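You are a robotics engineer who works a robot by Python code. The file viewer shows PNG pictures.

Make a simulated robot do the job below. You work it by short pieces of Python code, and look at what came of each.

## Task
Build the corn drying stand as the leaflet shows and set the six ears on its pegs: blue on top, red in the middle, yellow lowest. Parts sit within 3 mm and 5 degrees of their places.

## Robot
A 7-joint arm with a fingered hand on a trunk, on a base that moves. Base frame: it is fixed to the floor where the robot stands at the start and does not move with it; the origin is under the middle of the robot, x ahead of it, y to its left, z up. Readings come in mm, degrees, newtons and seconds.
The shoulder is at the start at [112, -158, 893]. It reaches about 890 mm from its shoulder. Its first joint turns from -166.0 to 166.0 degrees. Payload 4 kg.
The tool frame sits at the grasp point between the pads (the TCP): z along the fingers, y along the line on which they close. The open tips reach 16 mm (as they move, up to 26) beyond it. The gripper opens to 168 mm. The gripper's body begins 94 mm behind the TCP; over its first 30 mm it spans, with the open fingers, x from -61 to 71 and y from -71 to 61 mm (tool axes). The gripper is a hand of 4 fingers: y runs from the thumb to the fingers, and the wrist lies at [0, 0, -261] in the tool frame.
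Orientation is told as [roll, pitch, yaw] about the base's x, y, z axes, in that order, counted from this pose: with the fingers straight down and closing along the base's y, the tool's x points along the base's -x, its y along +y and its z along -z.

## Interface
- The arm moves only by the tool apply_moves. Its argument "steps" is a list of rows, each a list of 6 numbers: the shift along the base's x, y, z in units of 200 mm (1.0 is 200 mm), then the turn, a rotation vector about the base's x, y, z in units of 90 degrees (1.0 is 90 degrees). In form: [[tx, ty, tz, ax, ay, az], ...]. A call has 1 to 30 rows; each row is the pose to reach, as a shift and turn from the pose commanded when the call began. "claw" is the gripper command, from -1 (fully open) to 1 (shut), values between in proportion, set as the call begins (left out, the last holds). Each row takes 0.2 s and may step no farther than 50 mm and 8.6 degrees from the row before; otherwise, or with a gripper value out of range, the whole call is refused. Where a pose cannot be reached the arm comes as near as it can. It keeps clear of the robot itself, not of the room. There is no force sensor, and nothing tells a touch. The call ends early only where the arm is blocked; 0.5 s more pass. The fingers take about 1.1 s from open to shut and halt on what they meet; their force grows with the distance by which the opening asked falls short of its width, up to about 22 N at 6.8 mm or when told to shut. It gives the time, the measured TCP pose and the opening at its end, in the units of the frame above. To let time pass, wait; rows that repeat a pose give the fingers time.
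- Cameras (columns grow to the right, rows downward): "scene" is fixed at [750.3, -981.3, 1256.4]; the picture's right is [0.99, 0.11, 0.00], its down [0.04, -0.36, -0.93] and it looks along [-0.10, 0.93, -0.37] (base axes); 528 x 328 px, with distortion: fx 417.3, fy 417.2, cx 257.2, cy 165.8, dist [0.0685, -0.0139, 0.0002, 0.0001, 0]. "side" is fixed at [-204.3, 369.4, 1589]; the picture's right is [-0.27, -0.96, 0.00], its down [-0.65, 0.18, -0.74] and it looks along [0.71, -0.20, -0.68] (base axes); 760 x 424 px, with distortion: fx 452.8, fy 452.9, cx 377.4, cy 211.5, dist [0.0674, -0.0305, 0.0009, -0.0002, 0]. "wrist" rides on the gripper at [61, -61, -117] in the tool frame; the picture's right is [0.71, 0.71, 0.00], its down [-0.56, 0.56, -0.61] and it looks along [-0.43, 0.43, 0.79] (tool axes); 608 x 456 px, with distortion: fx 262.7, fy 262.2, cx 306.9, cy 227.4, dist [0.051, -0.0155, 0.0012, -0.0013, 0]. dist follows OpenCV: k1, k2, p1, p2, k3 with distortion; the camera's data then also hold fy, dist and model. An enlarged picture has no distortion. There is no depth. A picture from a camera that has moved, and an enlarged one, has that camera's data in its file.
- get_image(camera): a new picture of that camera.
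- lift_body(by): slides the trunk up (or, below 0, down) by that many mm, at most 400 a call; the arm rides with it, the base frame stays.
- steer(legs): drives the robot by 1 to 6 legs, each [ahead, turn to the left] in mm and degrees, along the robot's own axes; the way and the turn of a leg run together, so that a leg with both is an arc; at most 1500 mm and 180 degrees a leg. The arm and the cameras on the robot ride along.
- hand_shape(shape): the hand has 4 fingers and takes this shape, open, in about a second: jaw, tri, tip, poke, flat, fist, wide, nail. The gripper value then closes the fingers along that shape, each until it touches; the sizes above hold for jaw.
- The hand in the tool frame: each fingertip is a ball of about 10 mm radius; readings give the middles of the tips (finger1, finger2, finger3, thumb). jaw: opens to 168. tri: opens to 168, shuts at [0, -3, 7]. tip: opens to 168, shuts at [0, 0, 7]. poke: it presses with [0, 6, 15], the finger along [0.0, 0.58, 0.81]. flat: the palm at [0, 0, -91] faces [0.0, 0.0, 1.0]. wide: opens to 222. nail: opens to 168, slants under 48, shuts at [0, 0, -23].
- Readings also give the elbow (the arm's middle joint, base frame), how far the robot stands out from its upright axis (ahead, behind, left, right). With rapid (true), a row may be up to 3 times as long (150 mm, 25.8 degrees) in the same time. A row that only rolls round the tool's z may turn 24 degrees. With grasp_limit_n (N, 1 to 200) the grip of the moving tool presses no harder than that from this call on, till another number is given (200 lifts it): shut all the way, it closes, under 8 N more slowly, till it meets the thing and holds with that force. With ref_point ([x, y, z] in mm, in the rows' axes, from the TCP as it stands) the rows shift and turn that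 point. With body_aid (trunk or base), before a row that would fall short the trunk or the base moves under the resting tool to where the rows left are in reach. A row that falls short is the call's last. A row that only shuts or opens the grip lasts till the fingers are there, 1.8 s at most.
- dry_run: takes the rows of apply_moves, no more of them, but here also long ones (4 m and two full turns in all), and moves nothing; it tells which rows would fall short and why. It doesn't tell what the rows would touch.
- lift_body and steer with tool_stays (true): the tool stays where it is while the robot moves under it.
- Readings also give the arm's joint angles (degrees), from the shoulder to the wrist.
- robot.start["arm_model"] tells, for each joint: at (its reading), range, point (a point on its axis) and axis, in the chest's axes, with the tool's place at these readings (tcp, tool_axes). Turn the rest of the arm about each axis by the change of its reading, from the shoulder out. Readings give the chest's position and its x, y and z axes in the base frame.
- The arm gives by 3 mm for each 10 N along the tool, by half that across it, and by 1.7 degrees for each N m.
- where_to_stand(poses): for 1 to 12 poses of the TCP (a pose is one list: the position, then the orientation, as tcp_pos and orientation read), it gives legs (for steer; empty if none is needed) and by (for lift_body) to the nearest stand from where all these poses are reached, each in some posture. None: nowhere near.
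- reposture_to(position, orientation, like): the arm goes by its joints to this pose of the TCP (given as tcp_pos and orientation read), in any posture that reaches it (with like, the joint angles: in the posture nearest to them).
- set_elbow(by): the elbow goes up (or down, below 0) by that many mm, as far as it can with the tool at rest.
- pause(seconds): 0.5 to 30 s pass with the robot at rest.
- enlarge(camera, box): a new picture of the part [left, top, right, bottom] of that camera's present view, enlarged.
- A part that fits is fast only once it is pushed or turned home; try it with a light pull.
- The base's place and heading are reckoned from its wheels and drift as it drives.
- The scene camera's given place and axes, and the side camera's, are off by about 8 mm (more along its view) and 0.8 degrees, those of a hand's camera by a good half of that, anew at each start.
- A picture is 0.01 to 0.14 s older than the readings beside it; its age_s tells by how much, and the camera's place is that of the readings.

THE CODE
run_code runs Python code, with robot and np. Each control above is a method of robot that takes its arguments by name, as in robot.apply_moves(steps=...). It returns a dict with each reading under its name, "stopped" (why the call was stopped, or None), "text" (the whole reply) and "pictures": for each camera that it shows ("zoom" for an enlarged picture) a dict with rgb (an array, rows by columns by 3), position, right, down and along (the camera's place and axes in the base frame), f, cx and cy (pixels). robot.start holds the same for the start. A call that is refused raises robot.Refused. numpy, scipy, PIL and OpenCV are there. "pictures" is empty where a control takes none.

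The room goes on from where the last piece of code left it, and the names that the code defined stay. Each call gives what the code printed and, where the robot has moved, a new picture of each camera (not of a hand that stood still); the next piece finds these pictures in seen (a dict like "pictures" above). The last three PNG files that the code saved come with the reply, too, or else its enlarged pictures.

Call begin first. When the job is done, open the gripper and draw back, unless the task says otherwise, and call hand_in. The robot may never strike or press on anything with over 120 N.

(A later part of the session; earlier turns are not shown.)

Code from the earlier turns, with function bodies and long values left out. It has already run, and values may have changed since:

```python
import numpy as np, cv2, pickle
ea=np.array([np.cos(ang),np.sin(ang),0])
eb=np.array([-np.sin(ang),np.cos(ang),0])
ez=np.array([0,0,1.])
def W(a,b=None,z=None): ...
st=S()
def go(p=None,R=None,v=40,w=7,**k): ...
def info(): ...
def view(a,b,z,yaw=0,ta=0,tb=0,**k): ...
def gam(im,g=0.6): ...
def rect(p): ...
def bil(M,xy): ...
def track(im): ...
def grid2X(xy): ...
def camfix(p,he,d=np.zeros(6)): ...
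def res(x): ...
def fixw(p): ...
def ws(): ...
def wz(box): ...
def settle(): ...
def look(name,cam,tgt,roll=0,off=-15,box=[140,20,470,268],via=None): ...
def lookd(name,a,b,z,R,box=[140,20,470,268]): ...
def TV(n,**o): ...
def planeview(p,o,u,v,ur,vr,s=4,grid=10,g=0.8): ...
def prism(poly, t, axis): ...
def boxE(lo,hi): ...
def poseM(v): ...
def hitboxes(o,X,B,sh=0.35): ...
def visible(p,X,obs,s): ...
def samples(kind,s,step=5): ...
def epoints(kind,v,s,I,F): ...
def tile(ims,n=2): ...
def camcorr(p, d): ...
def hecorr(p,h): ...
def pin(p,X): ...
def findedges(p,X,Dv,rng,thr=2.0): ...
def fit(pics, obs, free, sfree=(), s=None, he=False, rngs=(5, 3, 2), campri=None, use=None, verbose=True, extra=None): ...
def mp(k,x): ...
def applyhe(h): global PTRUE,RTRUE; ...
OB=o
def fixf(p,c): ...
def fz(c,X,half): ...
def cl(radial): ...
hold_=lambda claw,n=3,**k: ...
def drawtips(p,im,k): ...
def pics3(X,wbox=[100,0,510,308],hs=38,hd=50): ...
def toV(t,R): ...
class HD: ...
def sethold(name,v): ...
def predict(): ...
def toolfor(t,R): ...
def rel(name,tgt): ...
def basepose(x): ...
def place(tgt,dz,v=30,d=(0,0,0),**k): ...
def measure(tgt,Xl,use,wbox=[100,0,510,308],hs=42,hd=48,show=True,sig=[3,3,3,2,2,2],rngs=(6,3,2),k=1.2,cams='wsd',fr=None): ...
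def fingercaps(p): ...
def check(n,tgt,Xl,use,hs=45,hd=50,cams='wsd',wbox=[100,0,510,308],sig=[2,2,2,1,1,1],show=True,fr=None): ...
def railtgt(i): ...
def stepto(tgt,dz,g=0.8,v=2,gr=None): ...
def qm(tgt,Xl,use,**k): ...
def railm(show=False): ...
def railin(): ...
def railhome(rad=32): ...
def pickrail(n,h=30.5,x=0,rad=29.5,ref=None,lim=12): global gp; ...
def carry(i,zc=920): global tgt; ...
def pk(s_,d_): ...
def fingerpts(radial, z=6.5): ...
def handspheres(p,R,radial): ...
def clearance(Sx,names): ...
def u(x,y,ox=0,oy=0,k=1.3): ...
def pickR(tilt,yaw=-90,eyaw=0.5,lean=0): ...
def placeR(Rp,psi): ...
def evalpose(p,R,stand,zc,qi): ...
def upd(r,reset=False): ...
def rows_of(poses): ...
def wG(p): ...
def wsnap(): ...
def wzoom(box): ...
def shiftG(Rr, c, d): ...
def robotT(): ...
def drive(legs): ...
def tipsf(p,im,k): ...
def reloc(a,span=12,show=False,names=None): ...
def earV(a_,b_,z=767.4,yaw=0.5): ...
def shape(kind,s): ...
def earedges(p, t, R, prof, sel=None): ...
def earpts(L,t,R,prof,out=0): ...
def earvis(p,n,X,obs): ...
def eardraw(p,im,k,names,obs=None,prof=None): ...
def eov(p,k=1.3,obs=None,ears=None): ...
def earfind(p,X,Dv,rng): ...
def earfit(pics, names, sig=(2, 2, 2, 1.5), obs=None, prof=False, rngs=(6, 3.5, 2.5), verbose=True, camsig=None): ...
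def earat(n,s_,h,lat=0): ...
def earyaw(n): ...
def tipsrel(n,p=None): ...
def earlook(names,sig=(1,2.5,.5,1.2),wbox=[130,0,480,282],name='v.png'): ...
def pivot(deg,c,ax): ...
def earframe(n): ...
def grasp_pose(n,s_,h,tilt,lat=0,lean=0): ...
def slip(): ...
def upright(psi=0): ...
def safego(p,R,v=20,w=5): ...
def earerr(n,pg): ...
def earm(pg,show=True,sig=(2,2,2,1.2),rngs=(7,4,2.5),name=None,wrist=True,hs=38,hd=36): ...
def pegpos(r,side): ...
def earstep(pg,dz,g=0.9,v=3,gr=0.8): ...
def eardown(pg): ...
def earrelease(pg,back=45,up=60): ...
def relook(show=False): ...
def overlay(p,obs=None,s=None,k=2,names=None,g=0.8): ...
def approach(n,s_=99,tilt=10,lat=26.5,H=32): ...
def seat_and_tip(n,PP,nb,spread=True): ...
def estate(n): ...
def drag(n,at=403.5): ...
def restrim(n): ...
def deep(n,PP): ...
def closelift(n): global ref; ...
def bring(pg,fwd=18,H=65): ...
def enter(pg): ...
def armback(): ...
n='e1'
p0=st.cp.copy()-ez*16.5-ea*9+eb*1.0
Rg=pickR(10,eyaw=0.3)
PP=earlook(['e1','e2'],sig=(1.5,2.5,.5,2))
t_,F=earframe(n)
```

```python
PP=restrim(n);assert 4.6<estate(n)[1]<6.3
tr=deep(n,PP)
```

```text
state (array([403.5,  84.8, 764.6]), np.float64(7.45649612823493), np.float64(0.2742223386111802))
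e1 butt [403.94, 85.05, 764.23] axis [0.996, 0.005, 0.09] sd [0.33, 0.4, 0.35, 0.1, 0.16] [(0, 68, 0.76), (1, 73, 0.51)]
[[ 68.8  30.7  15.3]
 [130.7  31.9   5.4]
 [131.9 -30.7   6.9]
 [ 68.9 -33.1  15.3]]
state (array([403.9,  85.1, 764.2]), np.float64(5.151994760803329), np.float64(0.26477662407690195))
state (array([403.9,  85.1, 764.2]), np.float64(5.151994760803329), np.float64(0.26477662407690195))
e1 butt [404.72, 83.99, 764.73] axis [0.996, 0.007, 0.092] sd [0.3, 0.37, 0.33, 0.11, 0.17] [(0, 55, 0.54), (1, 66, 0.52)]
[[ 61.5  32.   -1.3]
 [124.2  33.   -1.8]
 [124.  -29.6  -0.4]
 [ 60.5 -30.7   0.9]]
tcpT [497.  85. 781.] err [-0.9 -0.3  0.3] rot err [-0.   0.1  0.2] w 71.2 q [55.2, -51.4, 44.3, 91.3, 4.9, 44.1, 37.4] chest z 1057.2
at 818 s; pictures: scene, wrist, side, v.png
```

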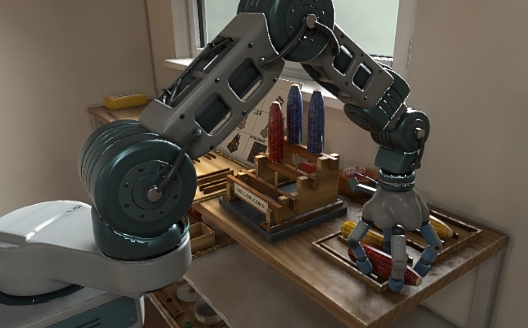

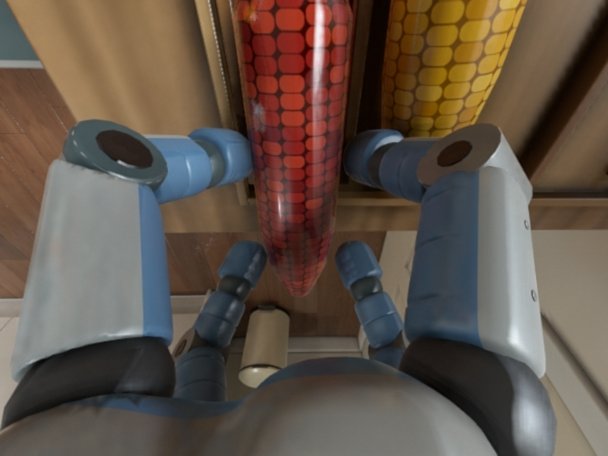

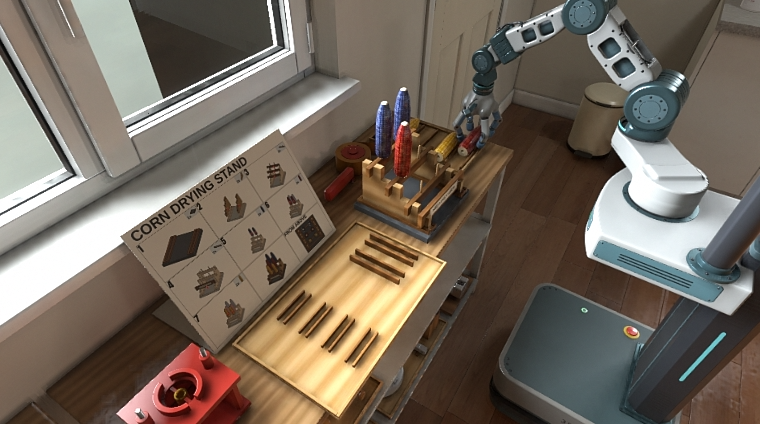

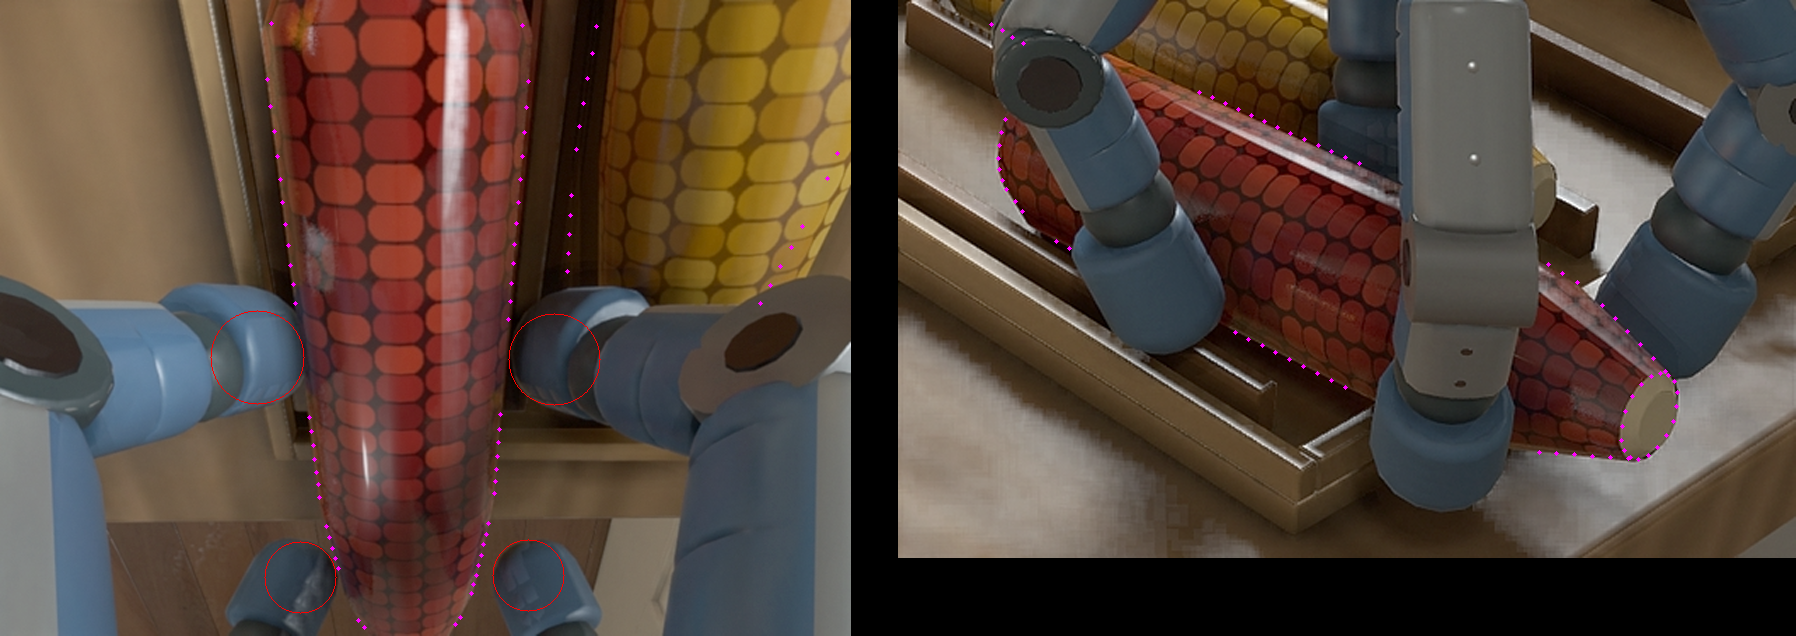

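```python
go(st.cp+ez*0.6-eb*0.9+ea*1.2,v=1);settle()
closelift(n)
safego(W(455,95,890),st.cR,v=20);slip()
```

```text
pred [404.7  84.  772.7]
e1 butt [404.16, 83.55, 772.77] axis [0.995, 0.006, 0.096] sd [0.37, 0.45, 0.39, 0.13, 0.19] [(0, 41, 0.26), (1, 68, 0.73)]
[[ 69.4  27.    1.4]
 [118.9  23.2  -0.3]
 [120.9 -24.2   0.2]
 [ 68.2 -27.1   2.3]]
tcpT [498.7  85.1 789.6] err [-0.5  0.6  0.3] rot err [-0.1  0.1  0.2] w 58.8 q [55.2, -51.4, 42.9, 91.7, 5.1, 45.0, 37.1] chest z 1057.2
state (array([404.2,  83.6, 772.8]), np.float64(5.533174989365245), np.float64(0.3393910440194344))
slip px [(0, 0, 0.98), (0, 0, 0.95)] w 58.7
at 829 s; pictures: scene, wrist, side, v.png
```

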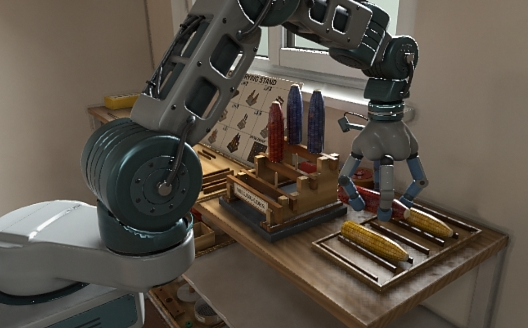

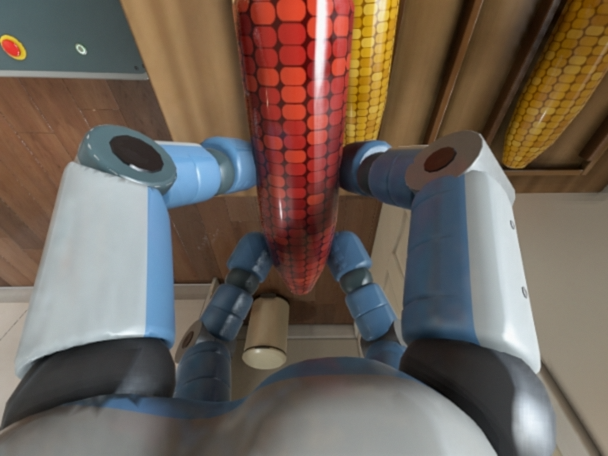

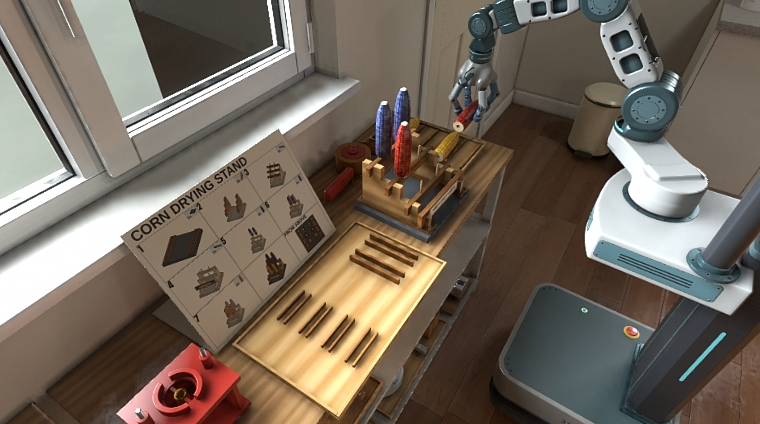

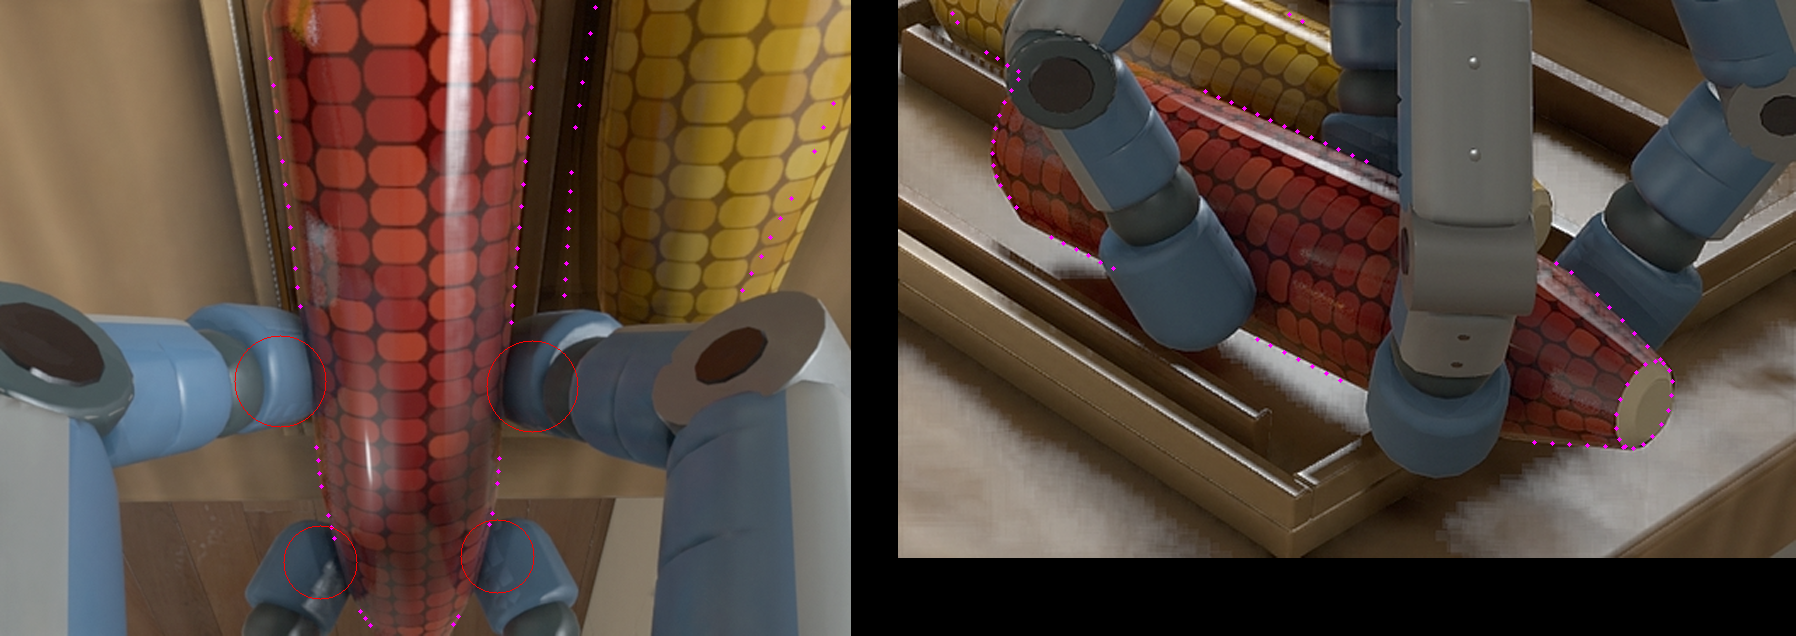

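```python
pg=pegpos('r3',1);e=bring(pg,fwd=12)
```

```text
slip px [(-1, 0, 0.76), (-1, 0, 0.93)] w 59.1
tcpT [ 177.   112.6 1016.2] err [ 0.9 -0.4 -0.4] rot err [-0.   0.1 -0. ] w 59.1 q [70.1, -131.6, 47.9, 101.5, 72.9, -23.1, 10.4] chest z 1058.0
e1 butt [178.13, 116.66, 918.42] axis [-0.006, 0.005, 1.0] sd [0.2, 0.13, 0.17, 0.14, 0.14] [(0, 49, 0.89), (1, 67, 0.42), (2, 41, 1.3)]
ERR a,b,z,tilt_a,tilt_b [1.71, -3.61, 57.9, -0.36, 0.27]
at 846 s; pictures: scene, wrist, side, v.png
```

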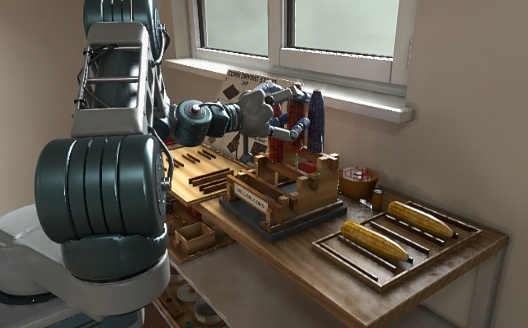

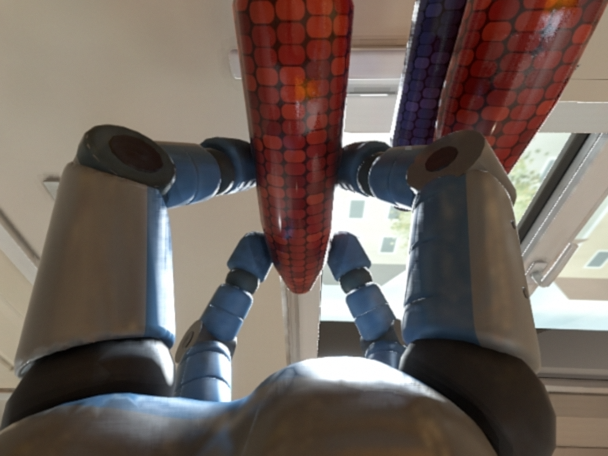

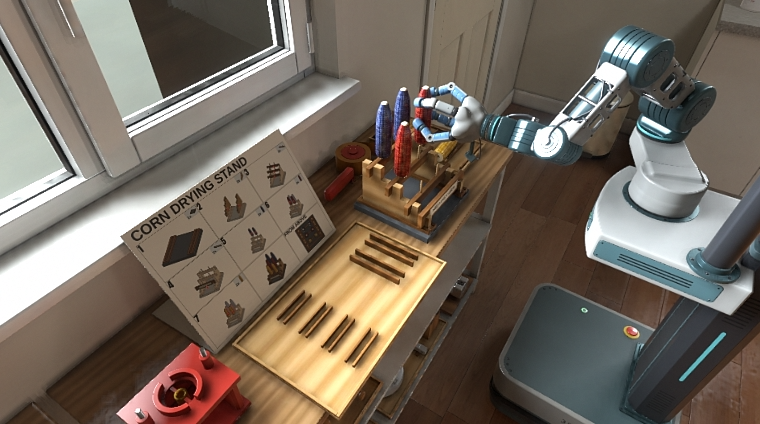

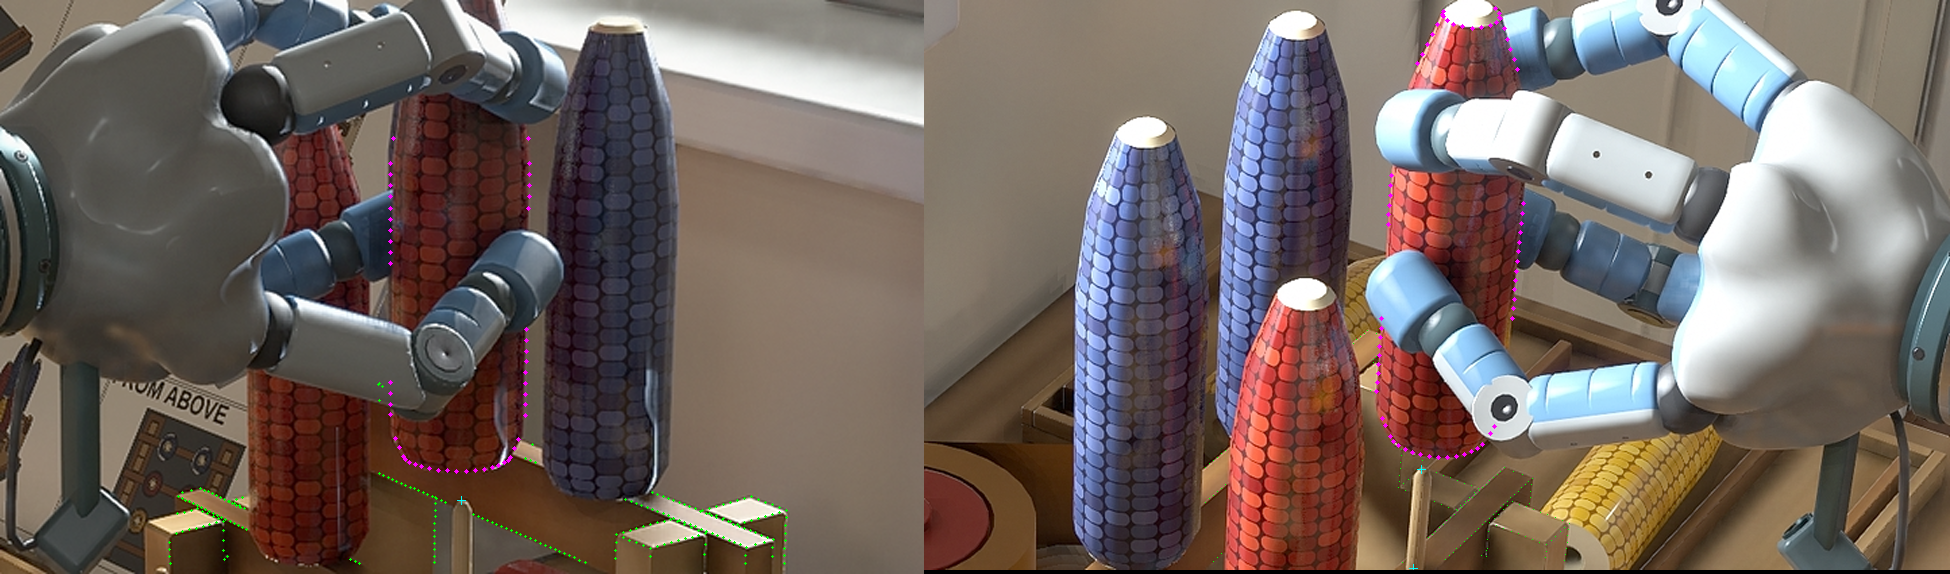

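```python
e=enter(pg)
```

```text
e1 butt [175.11, 120.36, 908.27] axis [0.004, -0.003, 1.0] sd [0.21, 0.15, 0.18, 0.14, 0.17] [(0, 48, 0.76), (1, 54, 0.36), (2, 37, 1.14)]
ERR a,b,z,tilt_a,tilt_b [-1.3, 0.09, 47.76, 0.23, -0.19]
e1 butt [176.69, 119.62, 904.77] axis [-0.005, 0.001, 1.0] sd [0.22, 0.15, 0.17, 0.13, 0.16] [(0, 46, 1.0), (1, 59, 0.29), (2, 44, 1.16)]
ERR a,b,z,tilt_a,tilt_b [0.28, -0.64, 44.26, -0.26, 0.07]
e1 butt [175.78, 120.73, 896.66] axis [0.006, -0.007, 1.0] sd [0.19, 0.14, 0.16, 0.13, 0.14] [(0, 44, 0.62), (1, 60, 0.29), (2, 48, 1.62)]
ERR a,b,z,tilt_a,tilt_b [-0.63, 0.46, 36.15, 0.37, -0.37]
tcpT [174.7 116.3 994. ] err [-1.  -0.1 -0.7] rot err [ 0.   0.2 -0. ] w 59.1 q [69.7, -131.1, 52.3, 99.8, 74.1, -24.1, 13.7] chest z 1058.0
at 852 s; pictures: scene, wrist, side, v.png
```

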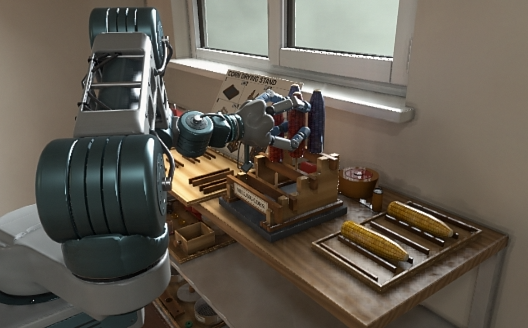

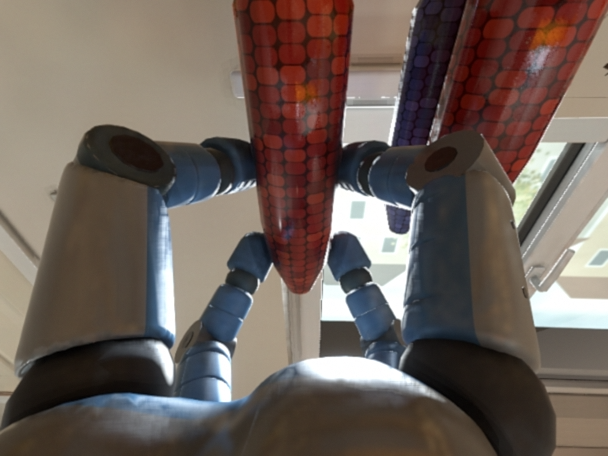

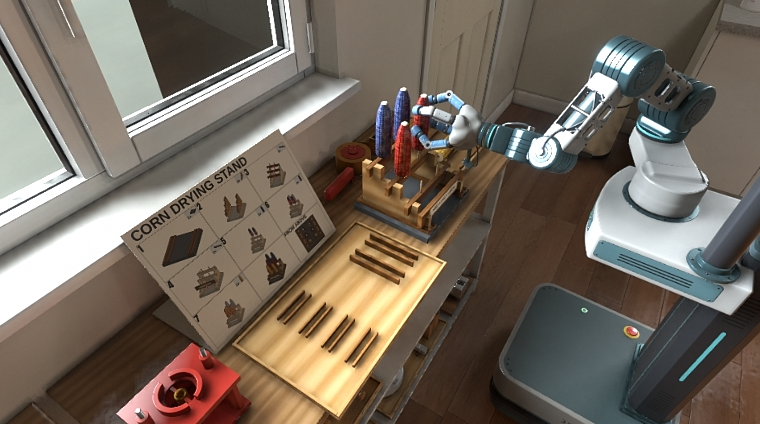

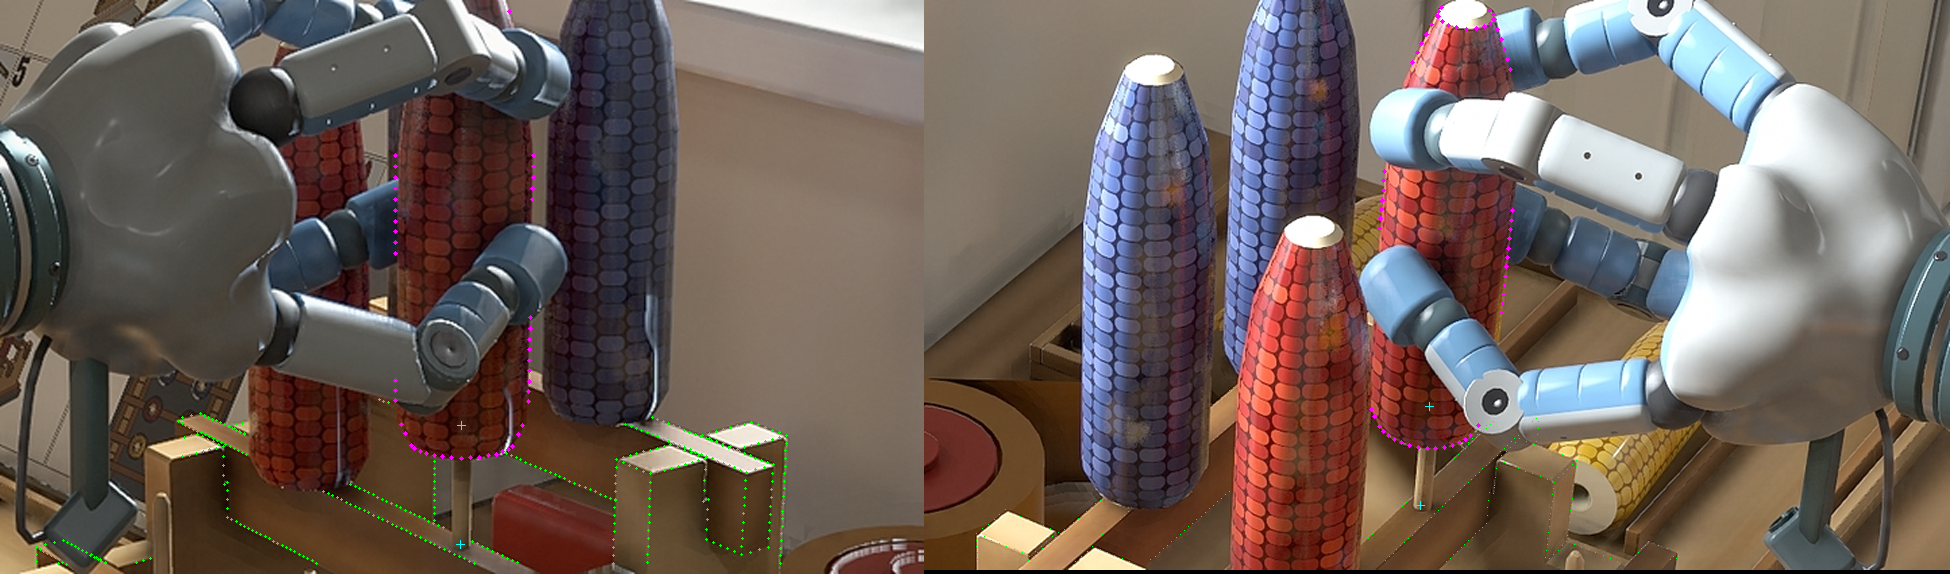

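```python
e=eardown(pg);assert abs(e[2])<1.2 and np.hypot(e[0],e[1])<1.6,e
e=earrelease(pg);info()
```

```text
e1 butt [176.5, 119.67, 885.57] axis [-0.004, 0.001, 1.0] sd [0.2, 0.14, 0.17, 0.12, 0.15] [(0, 45, 0.71), (1, 60, 0.37), (2, 46, 1.21)]
ERR a,b,z,tilt_a,tilt_b [0.09, -0.6, 25.05, -0.21, 0.03]
e1 butt [176.45, 119.68, 869.52] axis [-0.003, 0.004, 1.0] sd [0.19, 0.15, 0.17, 0.12, 0.16] [(0, 45, 0.79), (1, 62, 0.36), (2, 49, 1.57)]
ERR a,b,z,tilt_a,tilt_b [0.03, -0.59, 9.0, -0.16, 0.21]
e1 butt [176.13, 120.13, 862.83] axis [0.006, -0.0, 1.0] sd [0.19, 0.15, 0.16, 0.11, 0.15] [(0, 47, 0.54), (1, 63, 0.32), (2, 53, 1.23)]
ERR a,b,z,tilt_a,tilt_b [-0.29, -0.14, 2.31, 0.33, -0.01]
e1 butt [175.97, 120.24, 860.46] axis [0.007, 0.001, 1.0] sd [0.2, 0.16, 0.17, 0.12, 0.15] [(0, 48, 0.62), (1, 61, 0.48), (2, 50, 1.2)]
ERR a,b,z,tilt_a,tilt_b [-0.44, -0.03, -0.05, 0.37, 0.05]
tcpT [175.7 116.8 957.8] err [-0.3 -0.2 -0.2] rot err [ 0.1  0.3 -0. ] w 59.1 q [69.1, -130.7, 59.1, 97.3, 76.1, -25.0, 18.3] chest z 1058.0
slip px [(-1, -1, 0.87), (-1, 0, 0.91)] w 59.1
e1 butt [176.16, 120.93, 860.43] axis [-0.001, -0.003, 1.0] sd [0.19, 0.12, 0.16, 0.18, 0.12] [(0, 98, 0.94), (1, 90, 0.37)]
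ERR a,b,z,tilt_a,tilt_b [-0.25, 0.66, -0.09, -0.05, -0.15]
tcpT [ 173.8   56.  1026.7] err [-2.2 -1.   0.7] rot err [0.2 0.3 0.1] w 85.1 q [63.2, -136.4, 42.5, 116.1, 82.1, -14.9, 22.8] chest z 1058.0
at 871 s; pictures: scene, wrist, side, v.png
```

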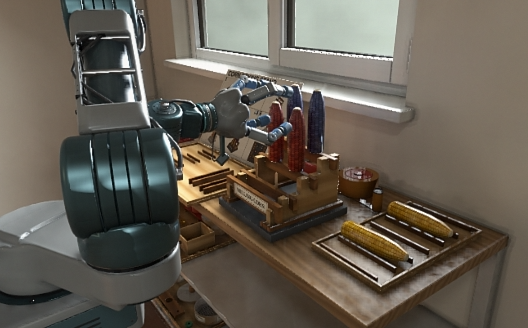

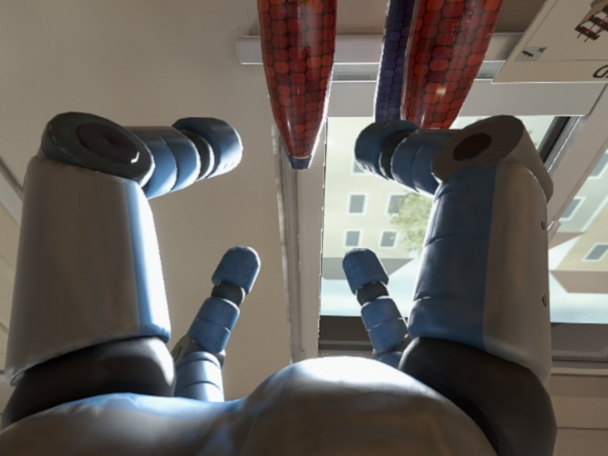

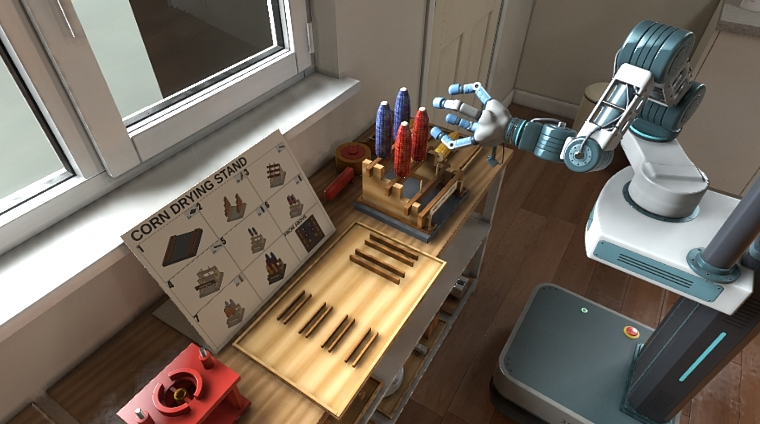

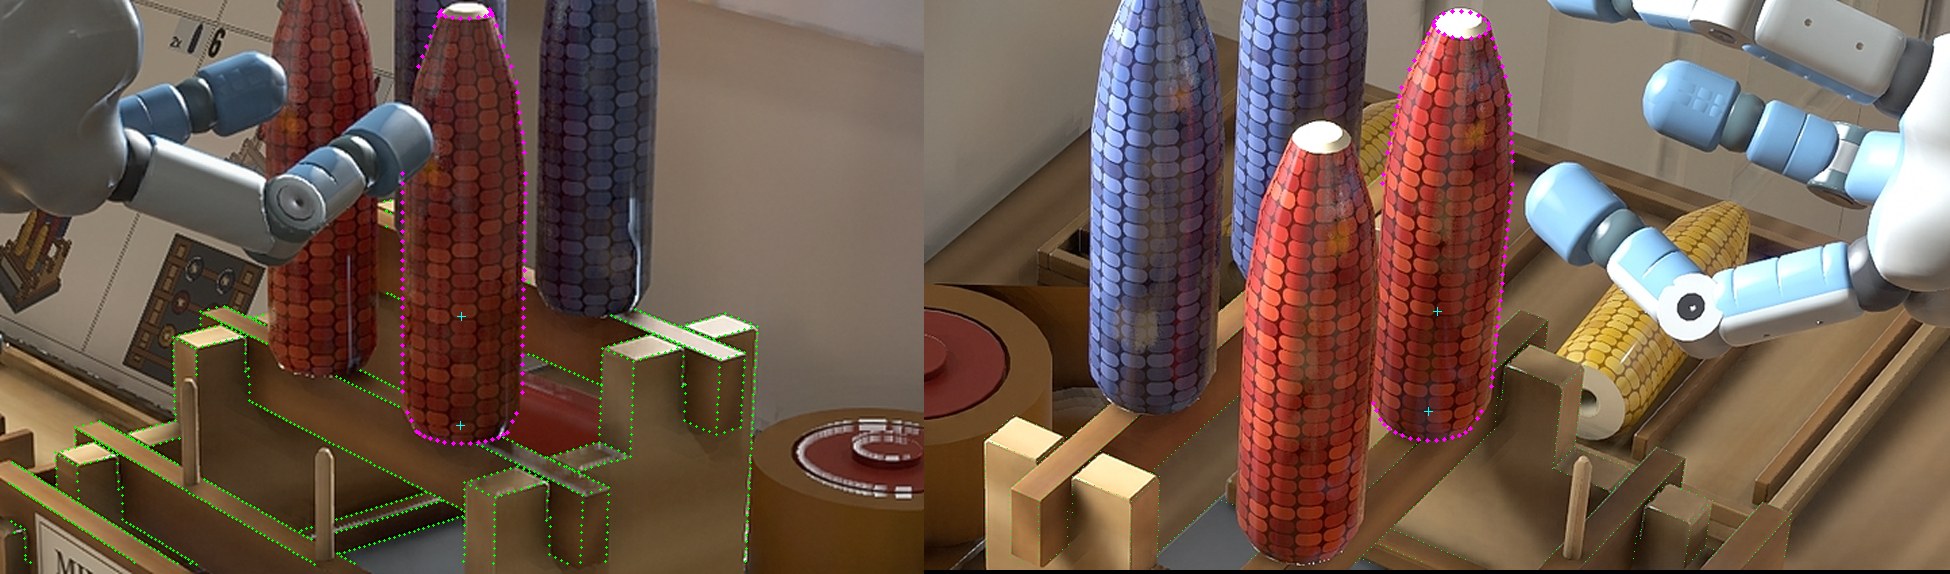

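```python
armback()
n='e2';OB['e2'][1]=earV(335,140.5,766,0.5)
approach(n,lat=28,H=35)
PP=earlook(['e2'],sig=(1.5,2.5,.5,2));print(tipsrel('e2',PP[0]));info()
```

```text
tcpT [434.8 140.9 799.9] err [ 0.8 -0.4 -1.1] rot err [-0.2 -0.   0. ] w 58.9 q [40.9, -30.8, 48.0, 81.0, -15.9, 51.9, 46.9] chest z 1058.6
e2 butt [334.92, 137.19, 764.88] axis [0.999, 0.044, 0.01] sd [0.29, 0.35, 0.27, 0.13, 0.14] [(0, 66, 0.96), (1, 89, 0.62)]
[[ 72.1  28.3  32.7]
 [126.2  26.   22.9]
 [123.9 -29.1  22.9]
 [ 70.1 -26.5  32.6]]
tcpT [434.8 140.9 799.9] err [ 0.8 -0.4 -1.1] rot err [-0.2 -0.   0. ] w 58.9 q [40.9, -30.8, 48.0, 81.0, -15.9, 51.9, 46.9] chest z 1058.6
at 889 s; pictures: scene, wrist, side, v.png
```

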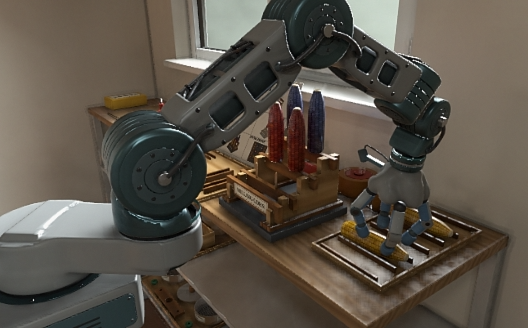

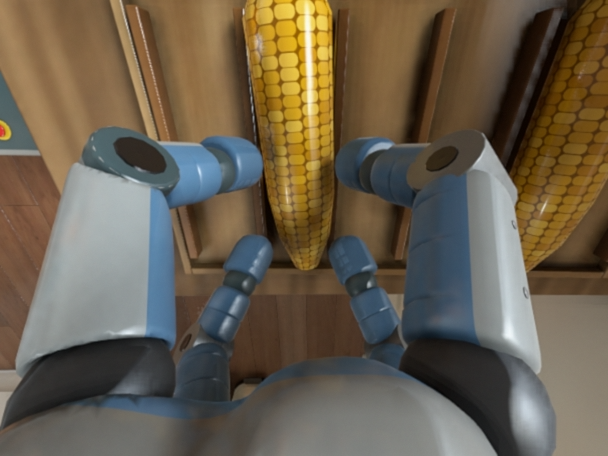

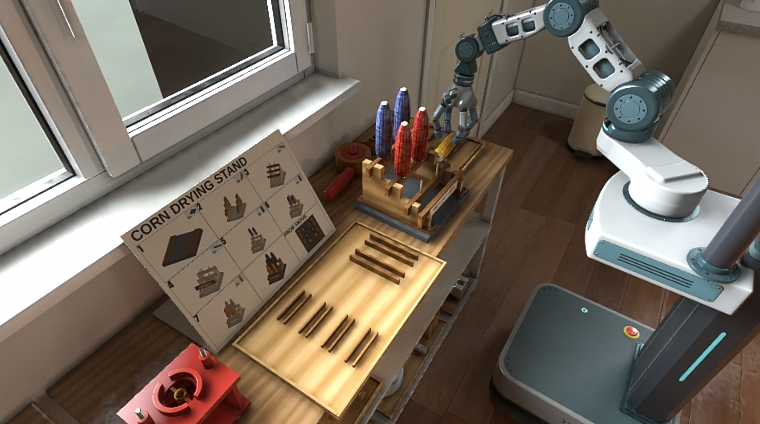

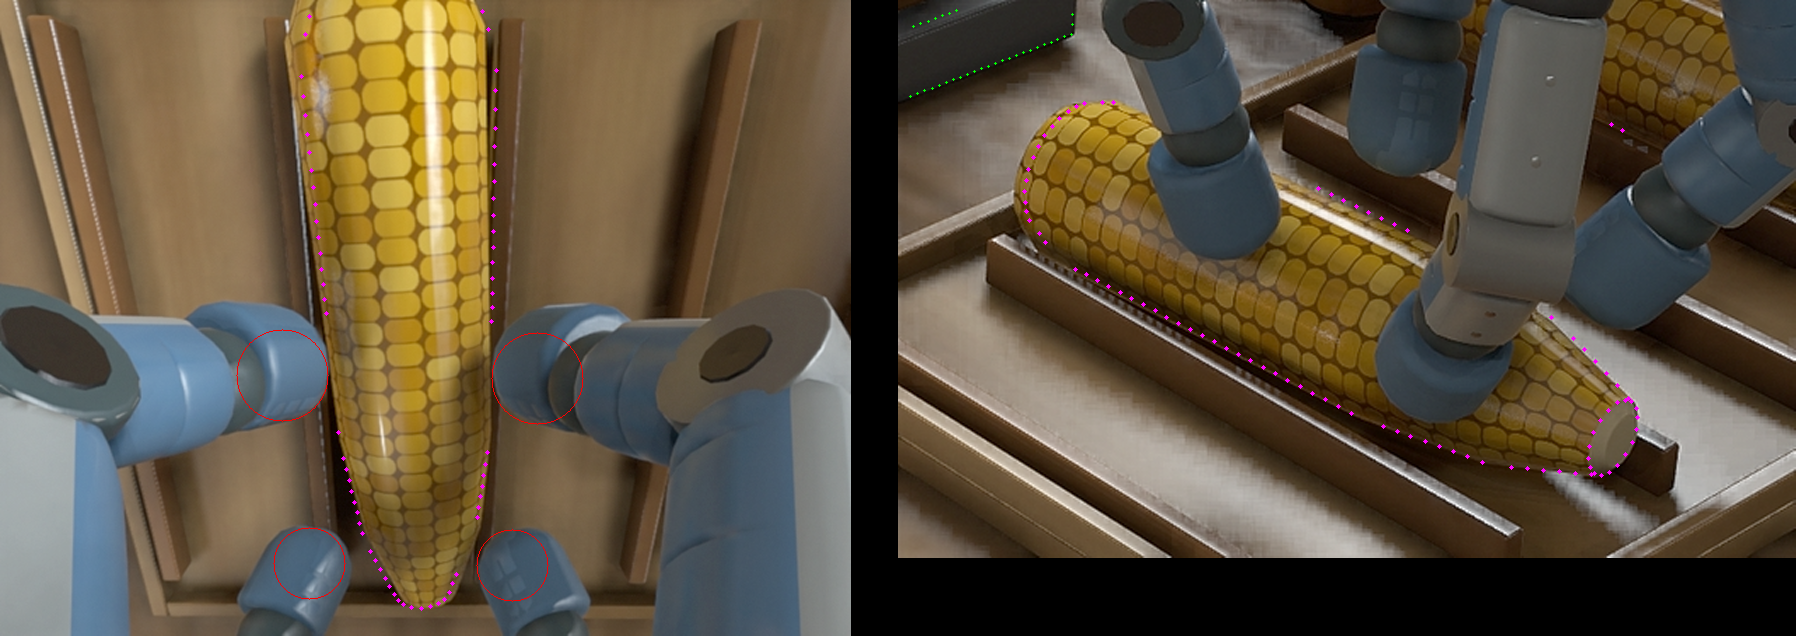

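```python
OB['e2'][1]=earV(334.5,135,766,3.3)
PP=earlook(['e2'],sig=(1.5,2,.5,1.5))
go(earat(n,99,34),pickR(10,eyaw=earyaw(n)),v=4,w=2,claw=cl(29*2**.5));settle()
PP=earlook(['e2'],sig=(1.5,2,.5,1.5));print(tipsrel('e2',PP[0]));info()
```

```text
e2 butt [334.45, 134.5, 766.56] axis [0.998, 0.068, -0.005] sd [0.29, 0.34, 0.27, 0.12, 0.15] [(0, 66, 0.68), (1, 89, 0.71)]
e2 butt [334.58, 133.98, 767.0] axis [0.997, 0.073, -0.008] sd [0.29, 0.34, 0.27, 0.12, 0.16] [(0, 71, 0.58), (1, 87, 0.79)]
[[ 67.6  29.2  31.3]
 [124.   27.8  22.3]
 [124.  -28.4  21. ]
 [ 67.8 -28.   30.7]]
tcpT [432.9 141.  801.1] err [-0.3 -0.2  0.5] rot err [-0.2 -0.1 -0.1] w 61.3 q [40.7, -30.8, 48.6, 79.9, -16.1, 53.0, 44.0] chest z 1058.6
at 890 s; pictures: scene, wrist, side, v.png
```

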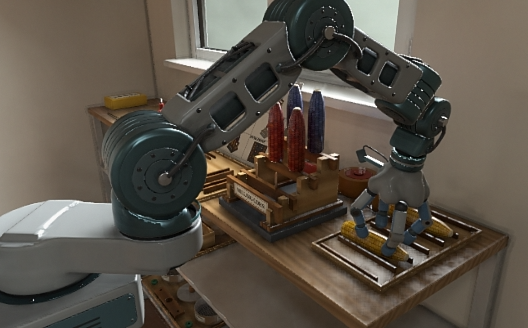

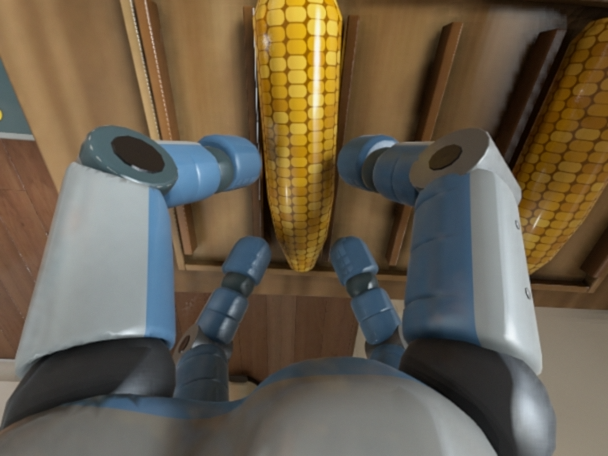

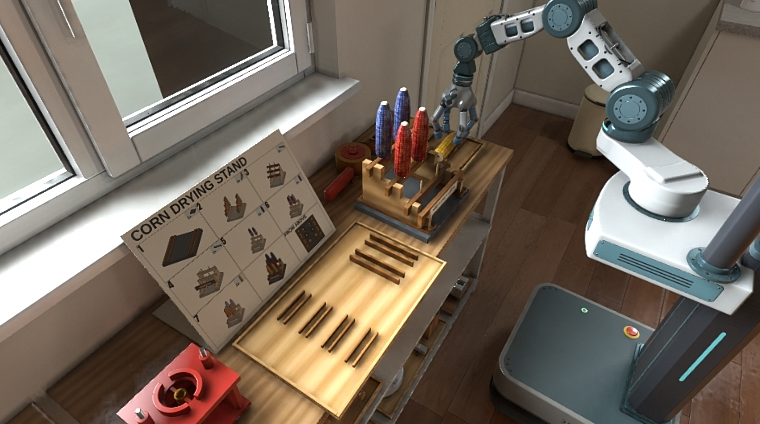

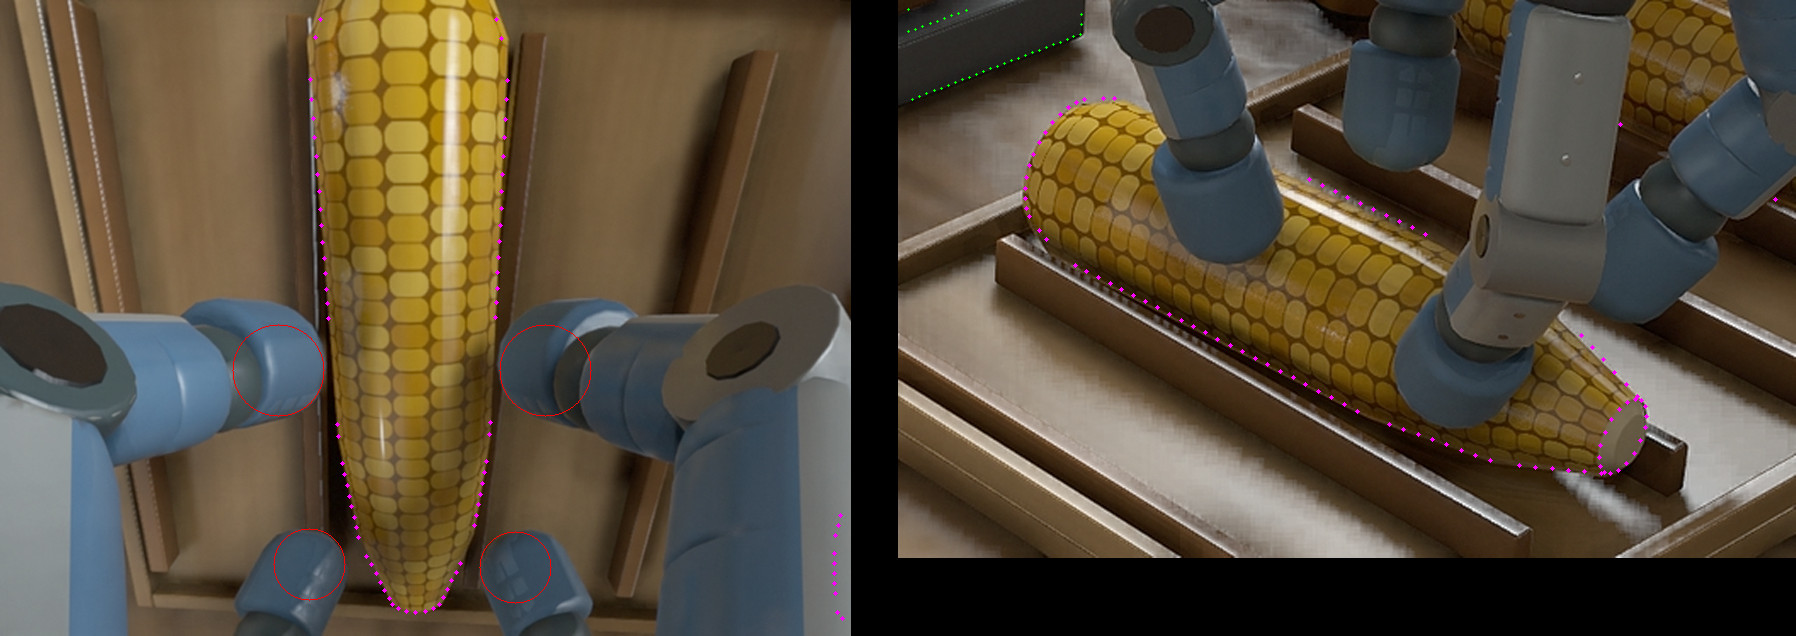

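```python
tr=seat_and_tip(n,PP,[],spread=False);info();r=estate(n)
```

```text
lag [-0.4 -0.8 -1.1]
[[ 68.5  28.8  14. ]
 [125.   27.3   5.2]
 [124.9 -28.9   4. ]
 [ 68.7 -28.5  13.6]]
lag [-1.1 -0.5 -0.7]
[[ 73.4  22.7  14.4]
 [120.3  23.6   7.1]
 [120.7 -24.7   7.3]
 [ 72.7 -23.7  15.3]]
e2 butt [330.97, 134.22, 765.24] axis [0.988, 0.066, 0.141] sd [0.38, 0.44, 0.35, 0.14, 0.15] [(0, 42, 0.76), (1, 78, 0.53)]
[[ 75.5  23.   14.8]
 [122.2  24.1   6.9]
 [122.9 -24.2   6.9]
 [ 75.  -23.5  15.4]] 52.4
tcpT [427.8 141.  795.3] err [ 0.7 -0.1 -0.4] rot err [0.2 0.3 0. ] w 52.4 q [39.3, -35.8, 46.2, 84.3, -3.7, 49.7, 40.5] chest z 1058.6
state (array([331. , 134.2, 765.2]), np.float64(8.12031496623213), np.float64(3.8487612675136478))
at 899 s; pictures: scene, wrist, side, v.png
```

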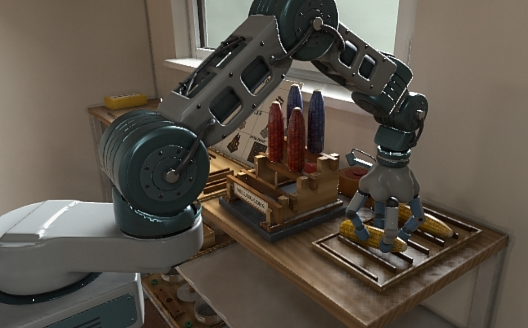

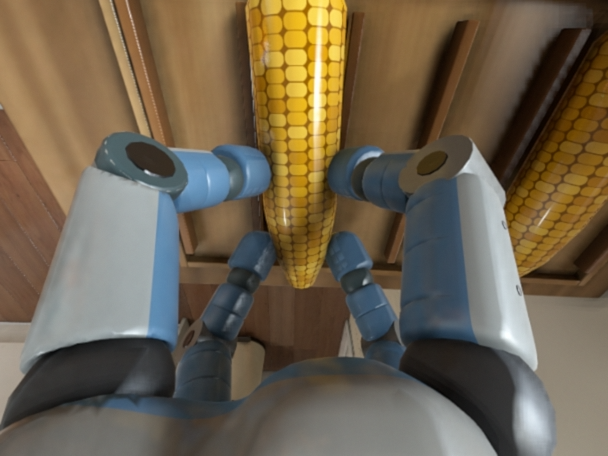

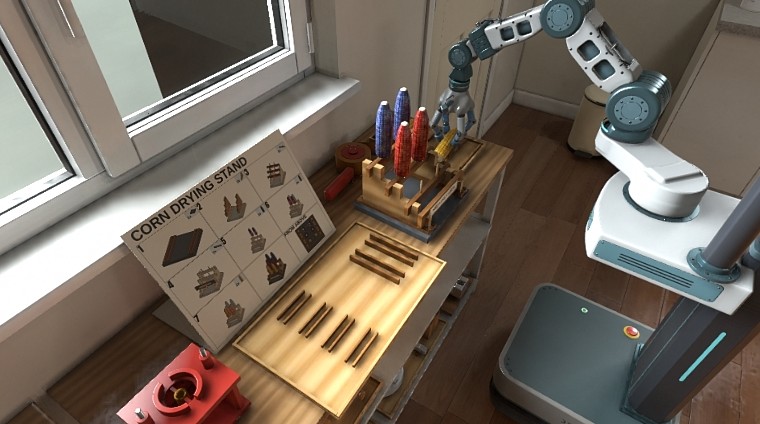

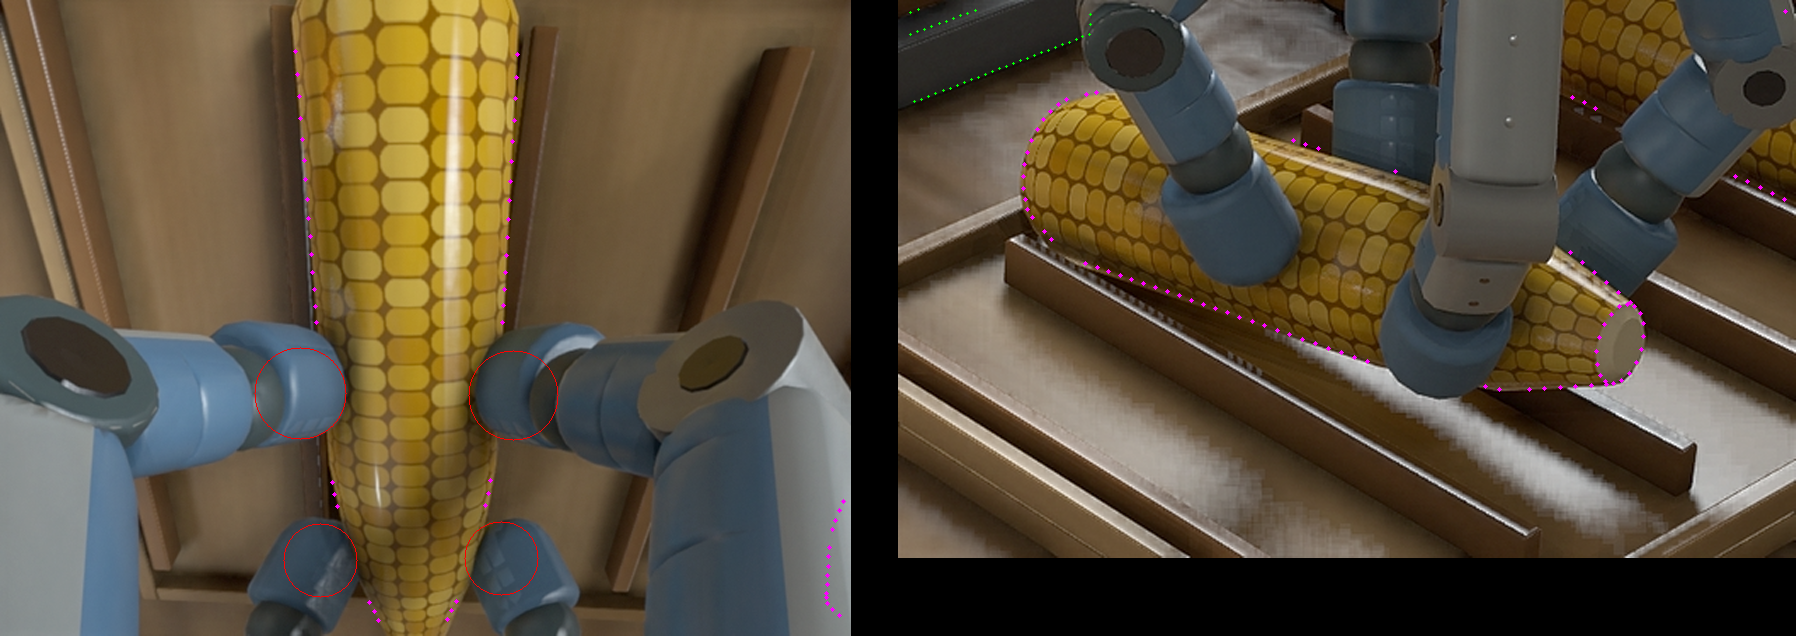

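```python
t_,F=earframe(n);go(*pivot(0.43-earyaw(n),t_+F@[30,0,0],ez),v=3,w=1);settle();predict()
r=drag(n)
PP=restrim(n);assert 4.6<estate(n)[1]<6.3
tr=deep(n,PP)
```

```text
e2 butt [363.36, 135.58, 765.48] axis [0.99, 0.013, 0.144] sd [0.36, 0.44, 0.35, 0.13, 0.14] [(0, 41, 0.65), (1, 76, 0.59)]
state (array([363.4, 135.6, 765.5]), np.float64(8.253894415902455), np.float64(0.7272868628567142))
e2 butt [402.54, 136.94, 764.82] axis [0.99, 0.016, 0.143] sd [0.34, 0.44, 0.35, 0.14, 0.15] [(0, 43, 0.38), (1, 74, 0.56)]
state (array([402.5, 136.9, 764.8]), np.float64(8.202225266534569), np.float64(0.9413694651671407))
[[ 75.5  22.5  16. ]
 [122.2  23.3   8. ]
 [121.1 -23.2   7.8]
 [ 74.6 -23.9  16.7]]
tcpT [498.8 138.7 796.9] err [-1.3  1.1  1.2] rot err [0.1 0.5 0. ] w 51.3 q [43.7, -32.3, 48.4, 79.7, -4.2, 52.2, 36.4] chest z 1058.0
state (array([402.5, 136.9, 764.8]), np.float64(8.202225266534569), np.float64(0.9413694651671407))
e2 butt [404.2, 136.25, 765.44] axis [0.996, 0.016, 0.086] sd [0.32, 0.42, 0.34, 0.11, 0.16] [(0, 64, 0.53), (1, 83, 0.82)]
[[ 67.3  31.9  15.9]
 [129.5  31.8   5.4]
 [129.7 -32.5   6. ]
 [ 65.9 -31.3  17.4]]
state (array([404.2, 136.2, 765.4]), np.float64(4.951661117536124), np.float64(0.9109215620035526))
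state (array([404.2, 136.2, 765.4]), np.float64(4.951661117536124), np.float64(0.9109215620035526))
e2 butt [404.35, 136.15, 764.63] axis [0.996, 0.017, 0.093] sd [0.3, 0.39, 0.32, 0.12, 0.18] [(0, 56, 0.51), (1, 65, 0.53)]
[[ 63.2  32.    0.8]
 [126.1  32.4  -1.4]
 [126.8 -31.9  -0.7]
 [ 62.1 -31.2   2.1]]
tcpT [498.9 137.7 779.7] err [ 0.2 -0.1 -1.3] rot err [-0.1  0.2  0.2] w 72.3 q [42.1, -35.2, 49.2, 82.0, 5.0, 48.3, 33.3] chest z 1058.0
at 914 s; pictures: scene, wrist, side, v.png
```

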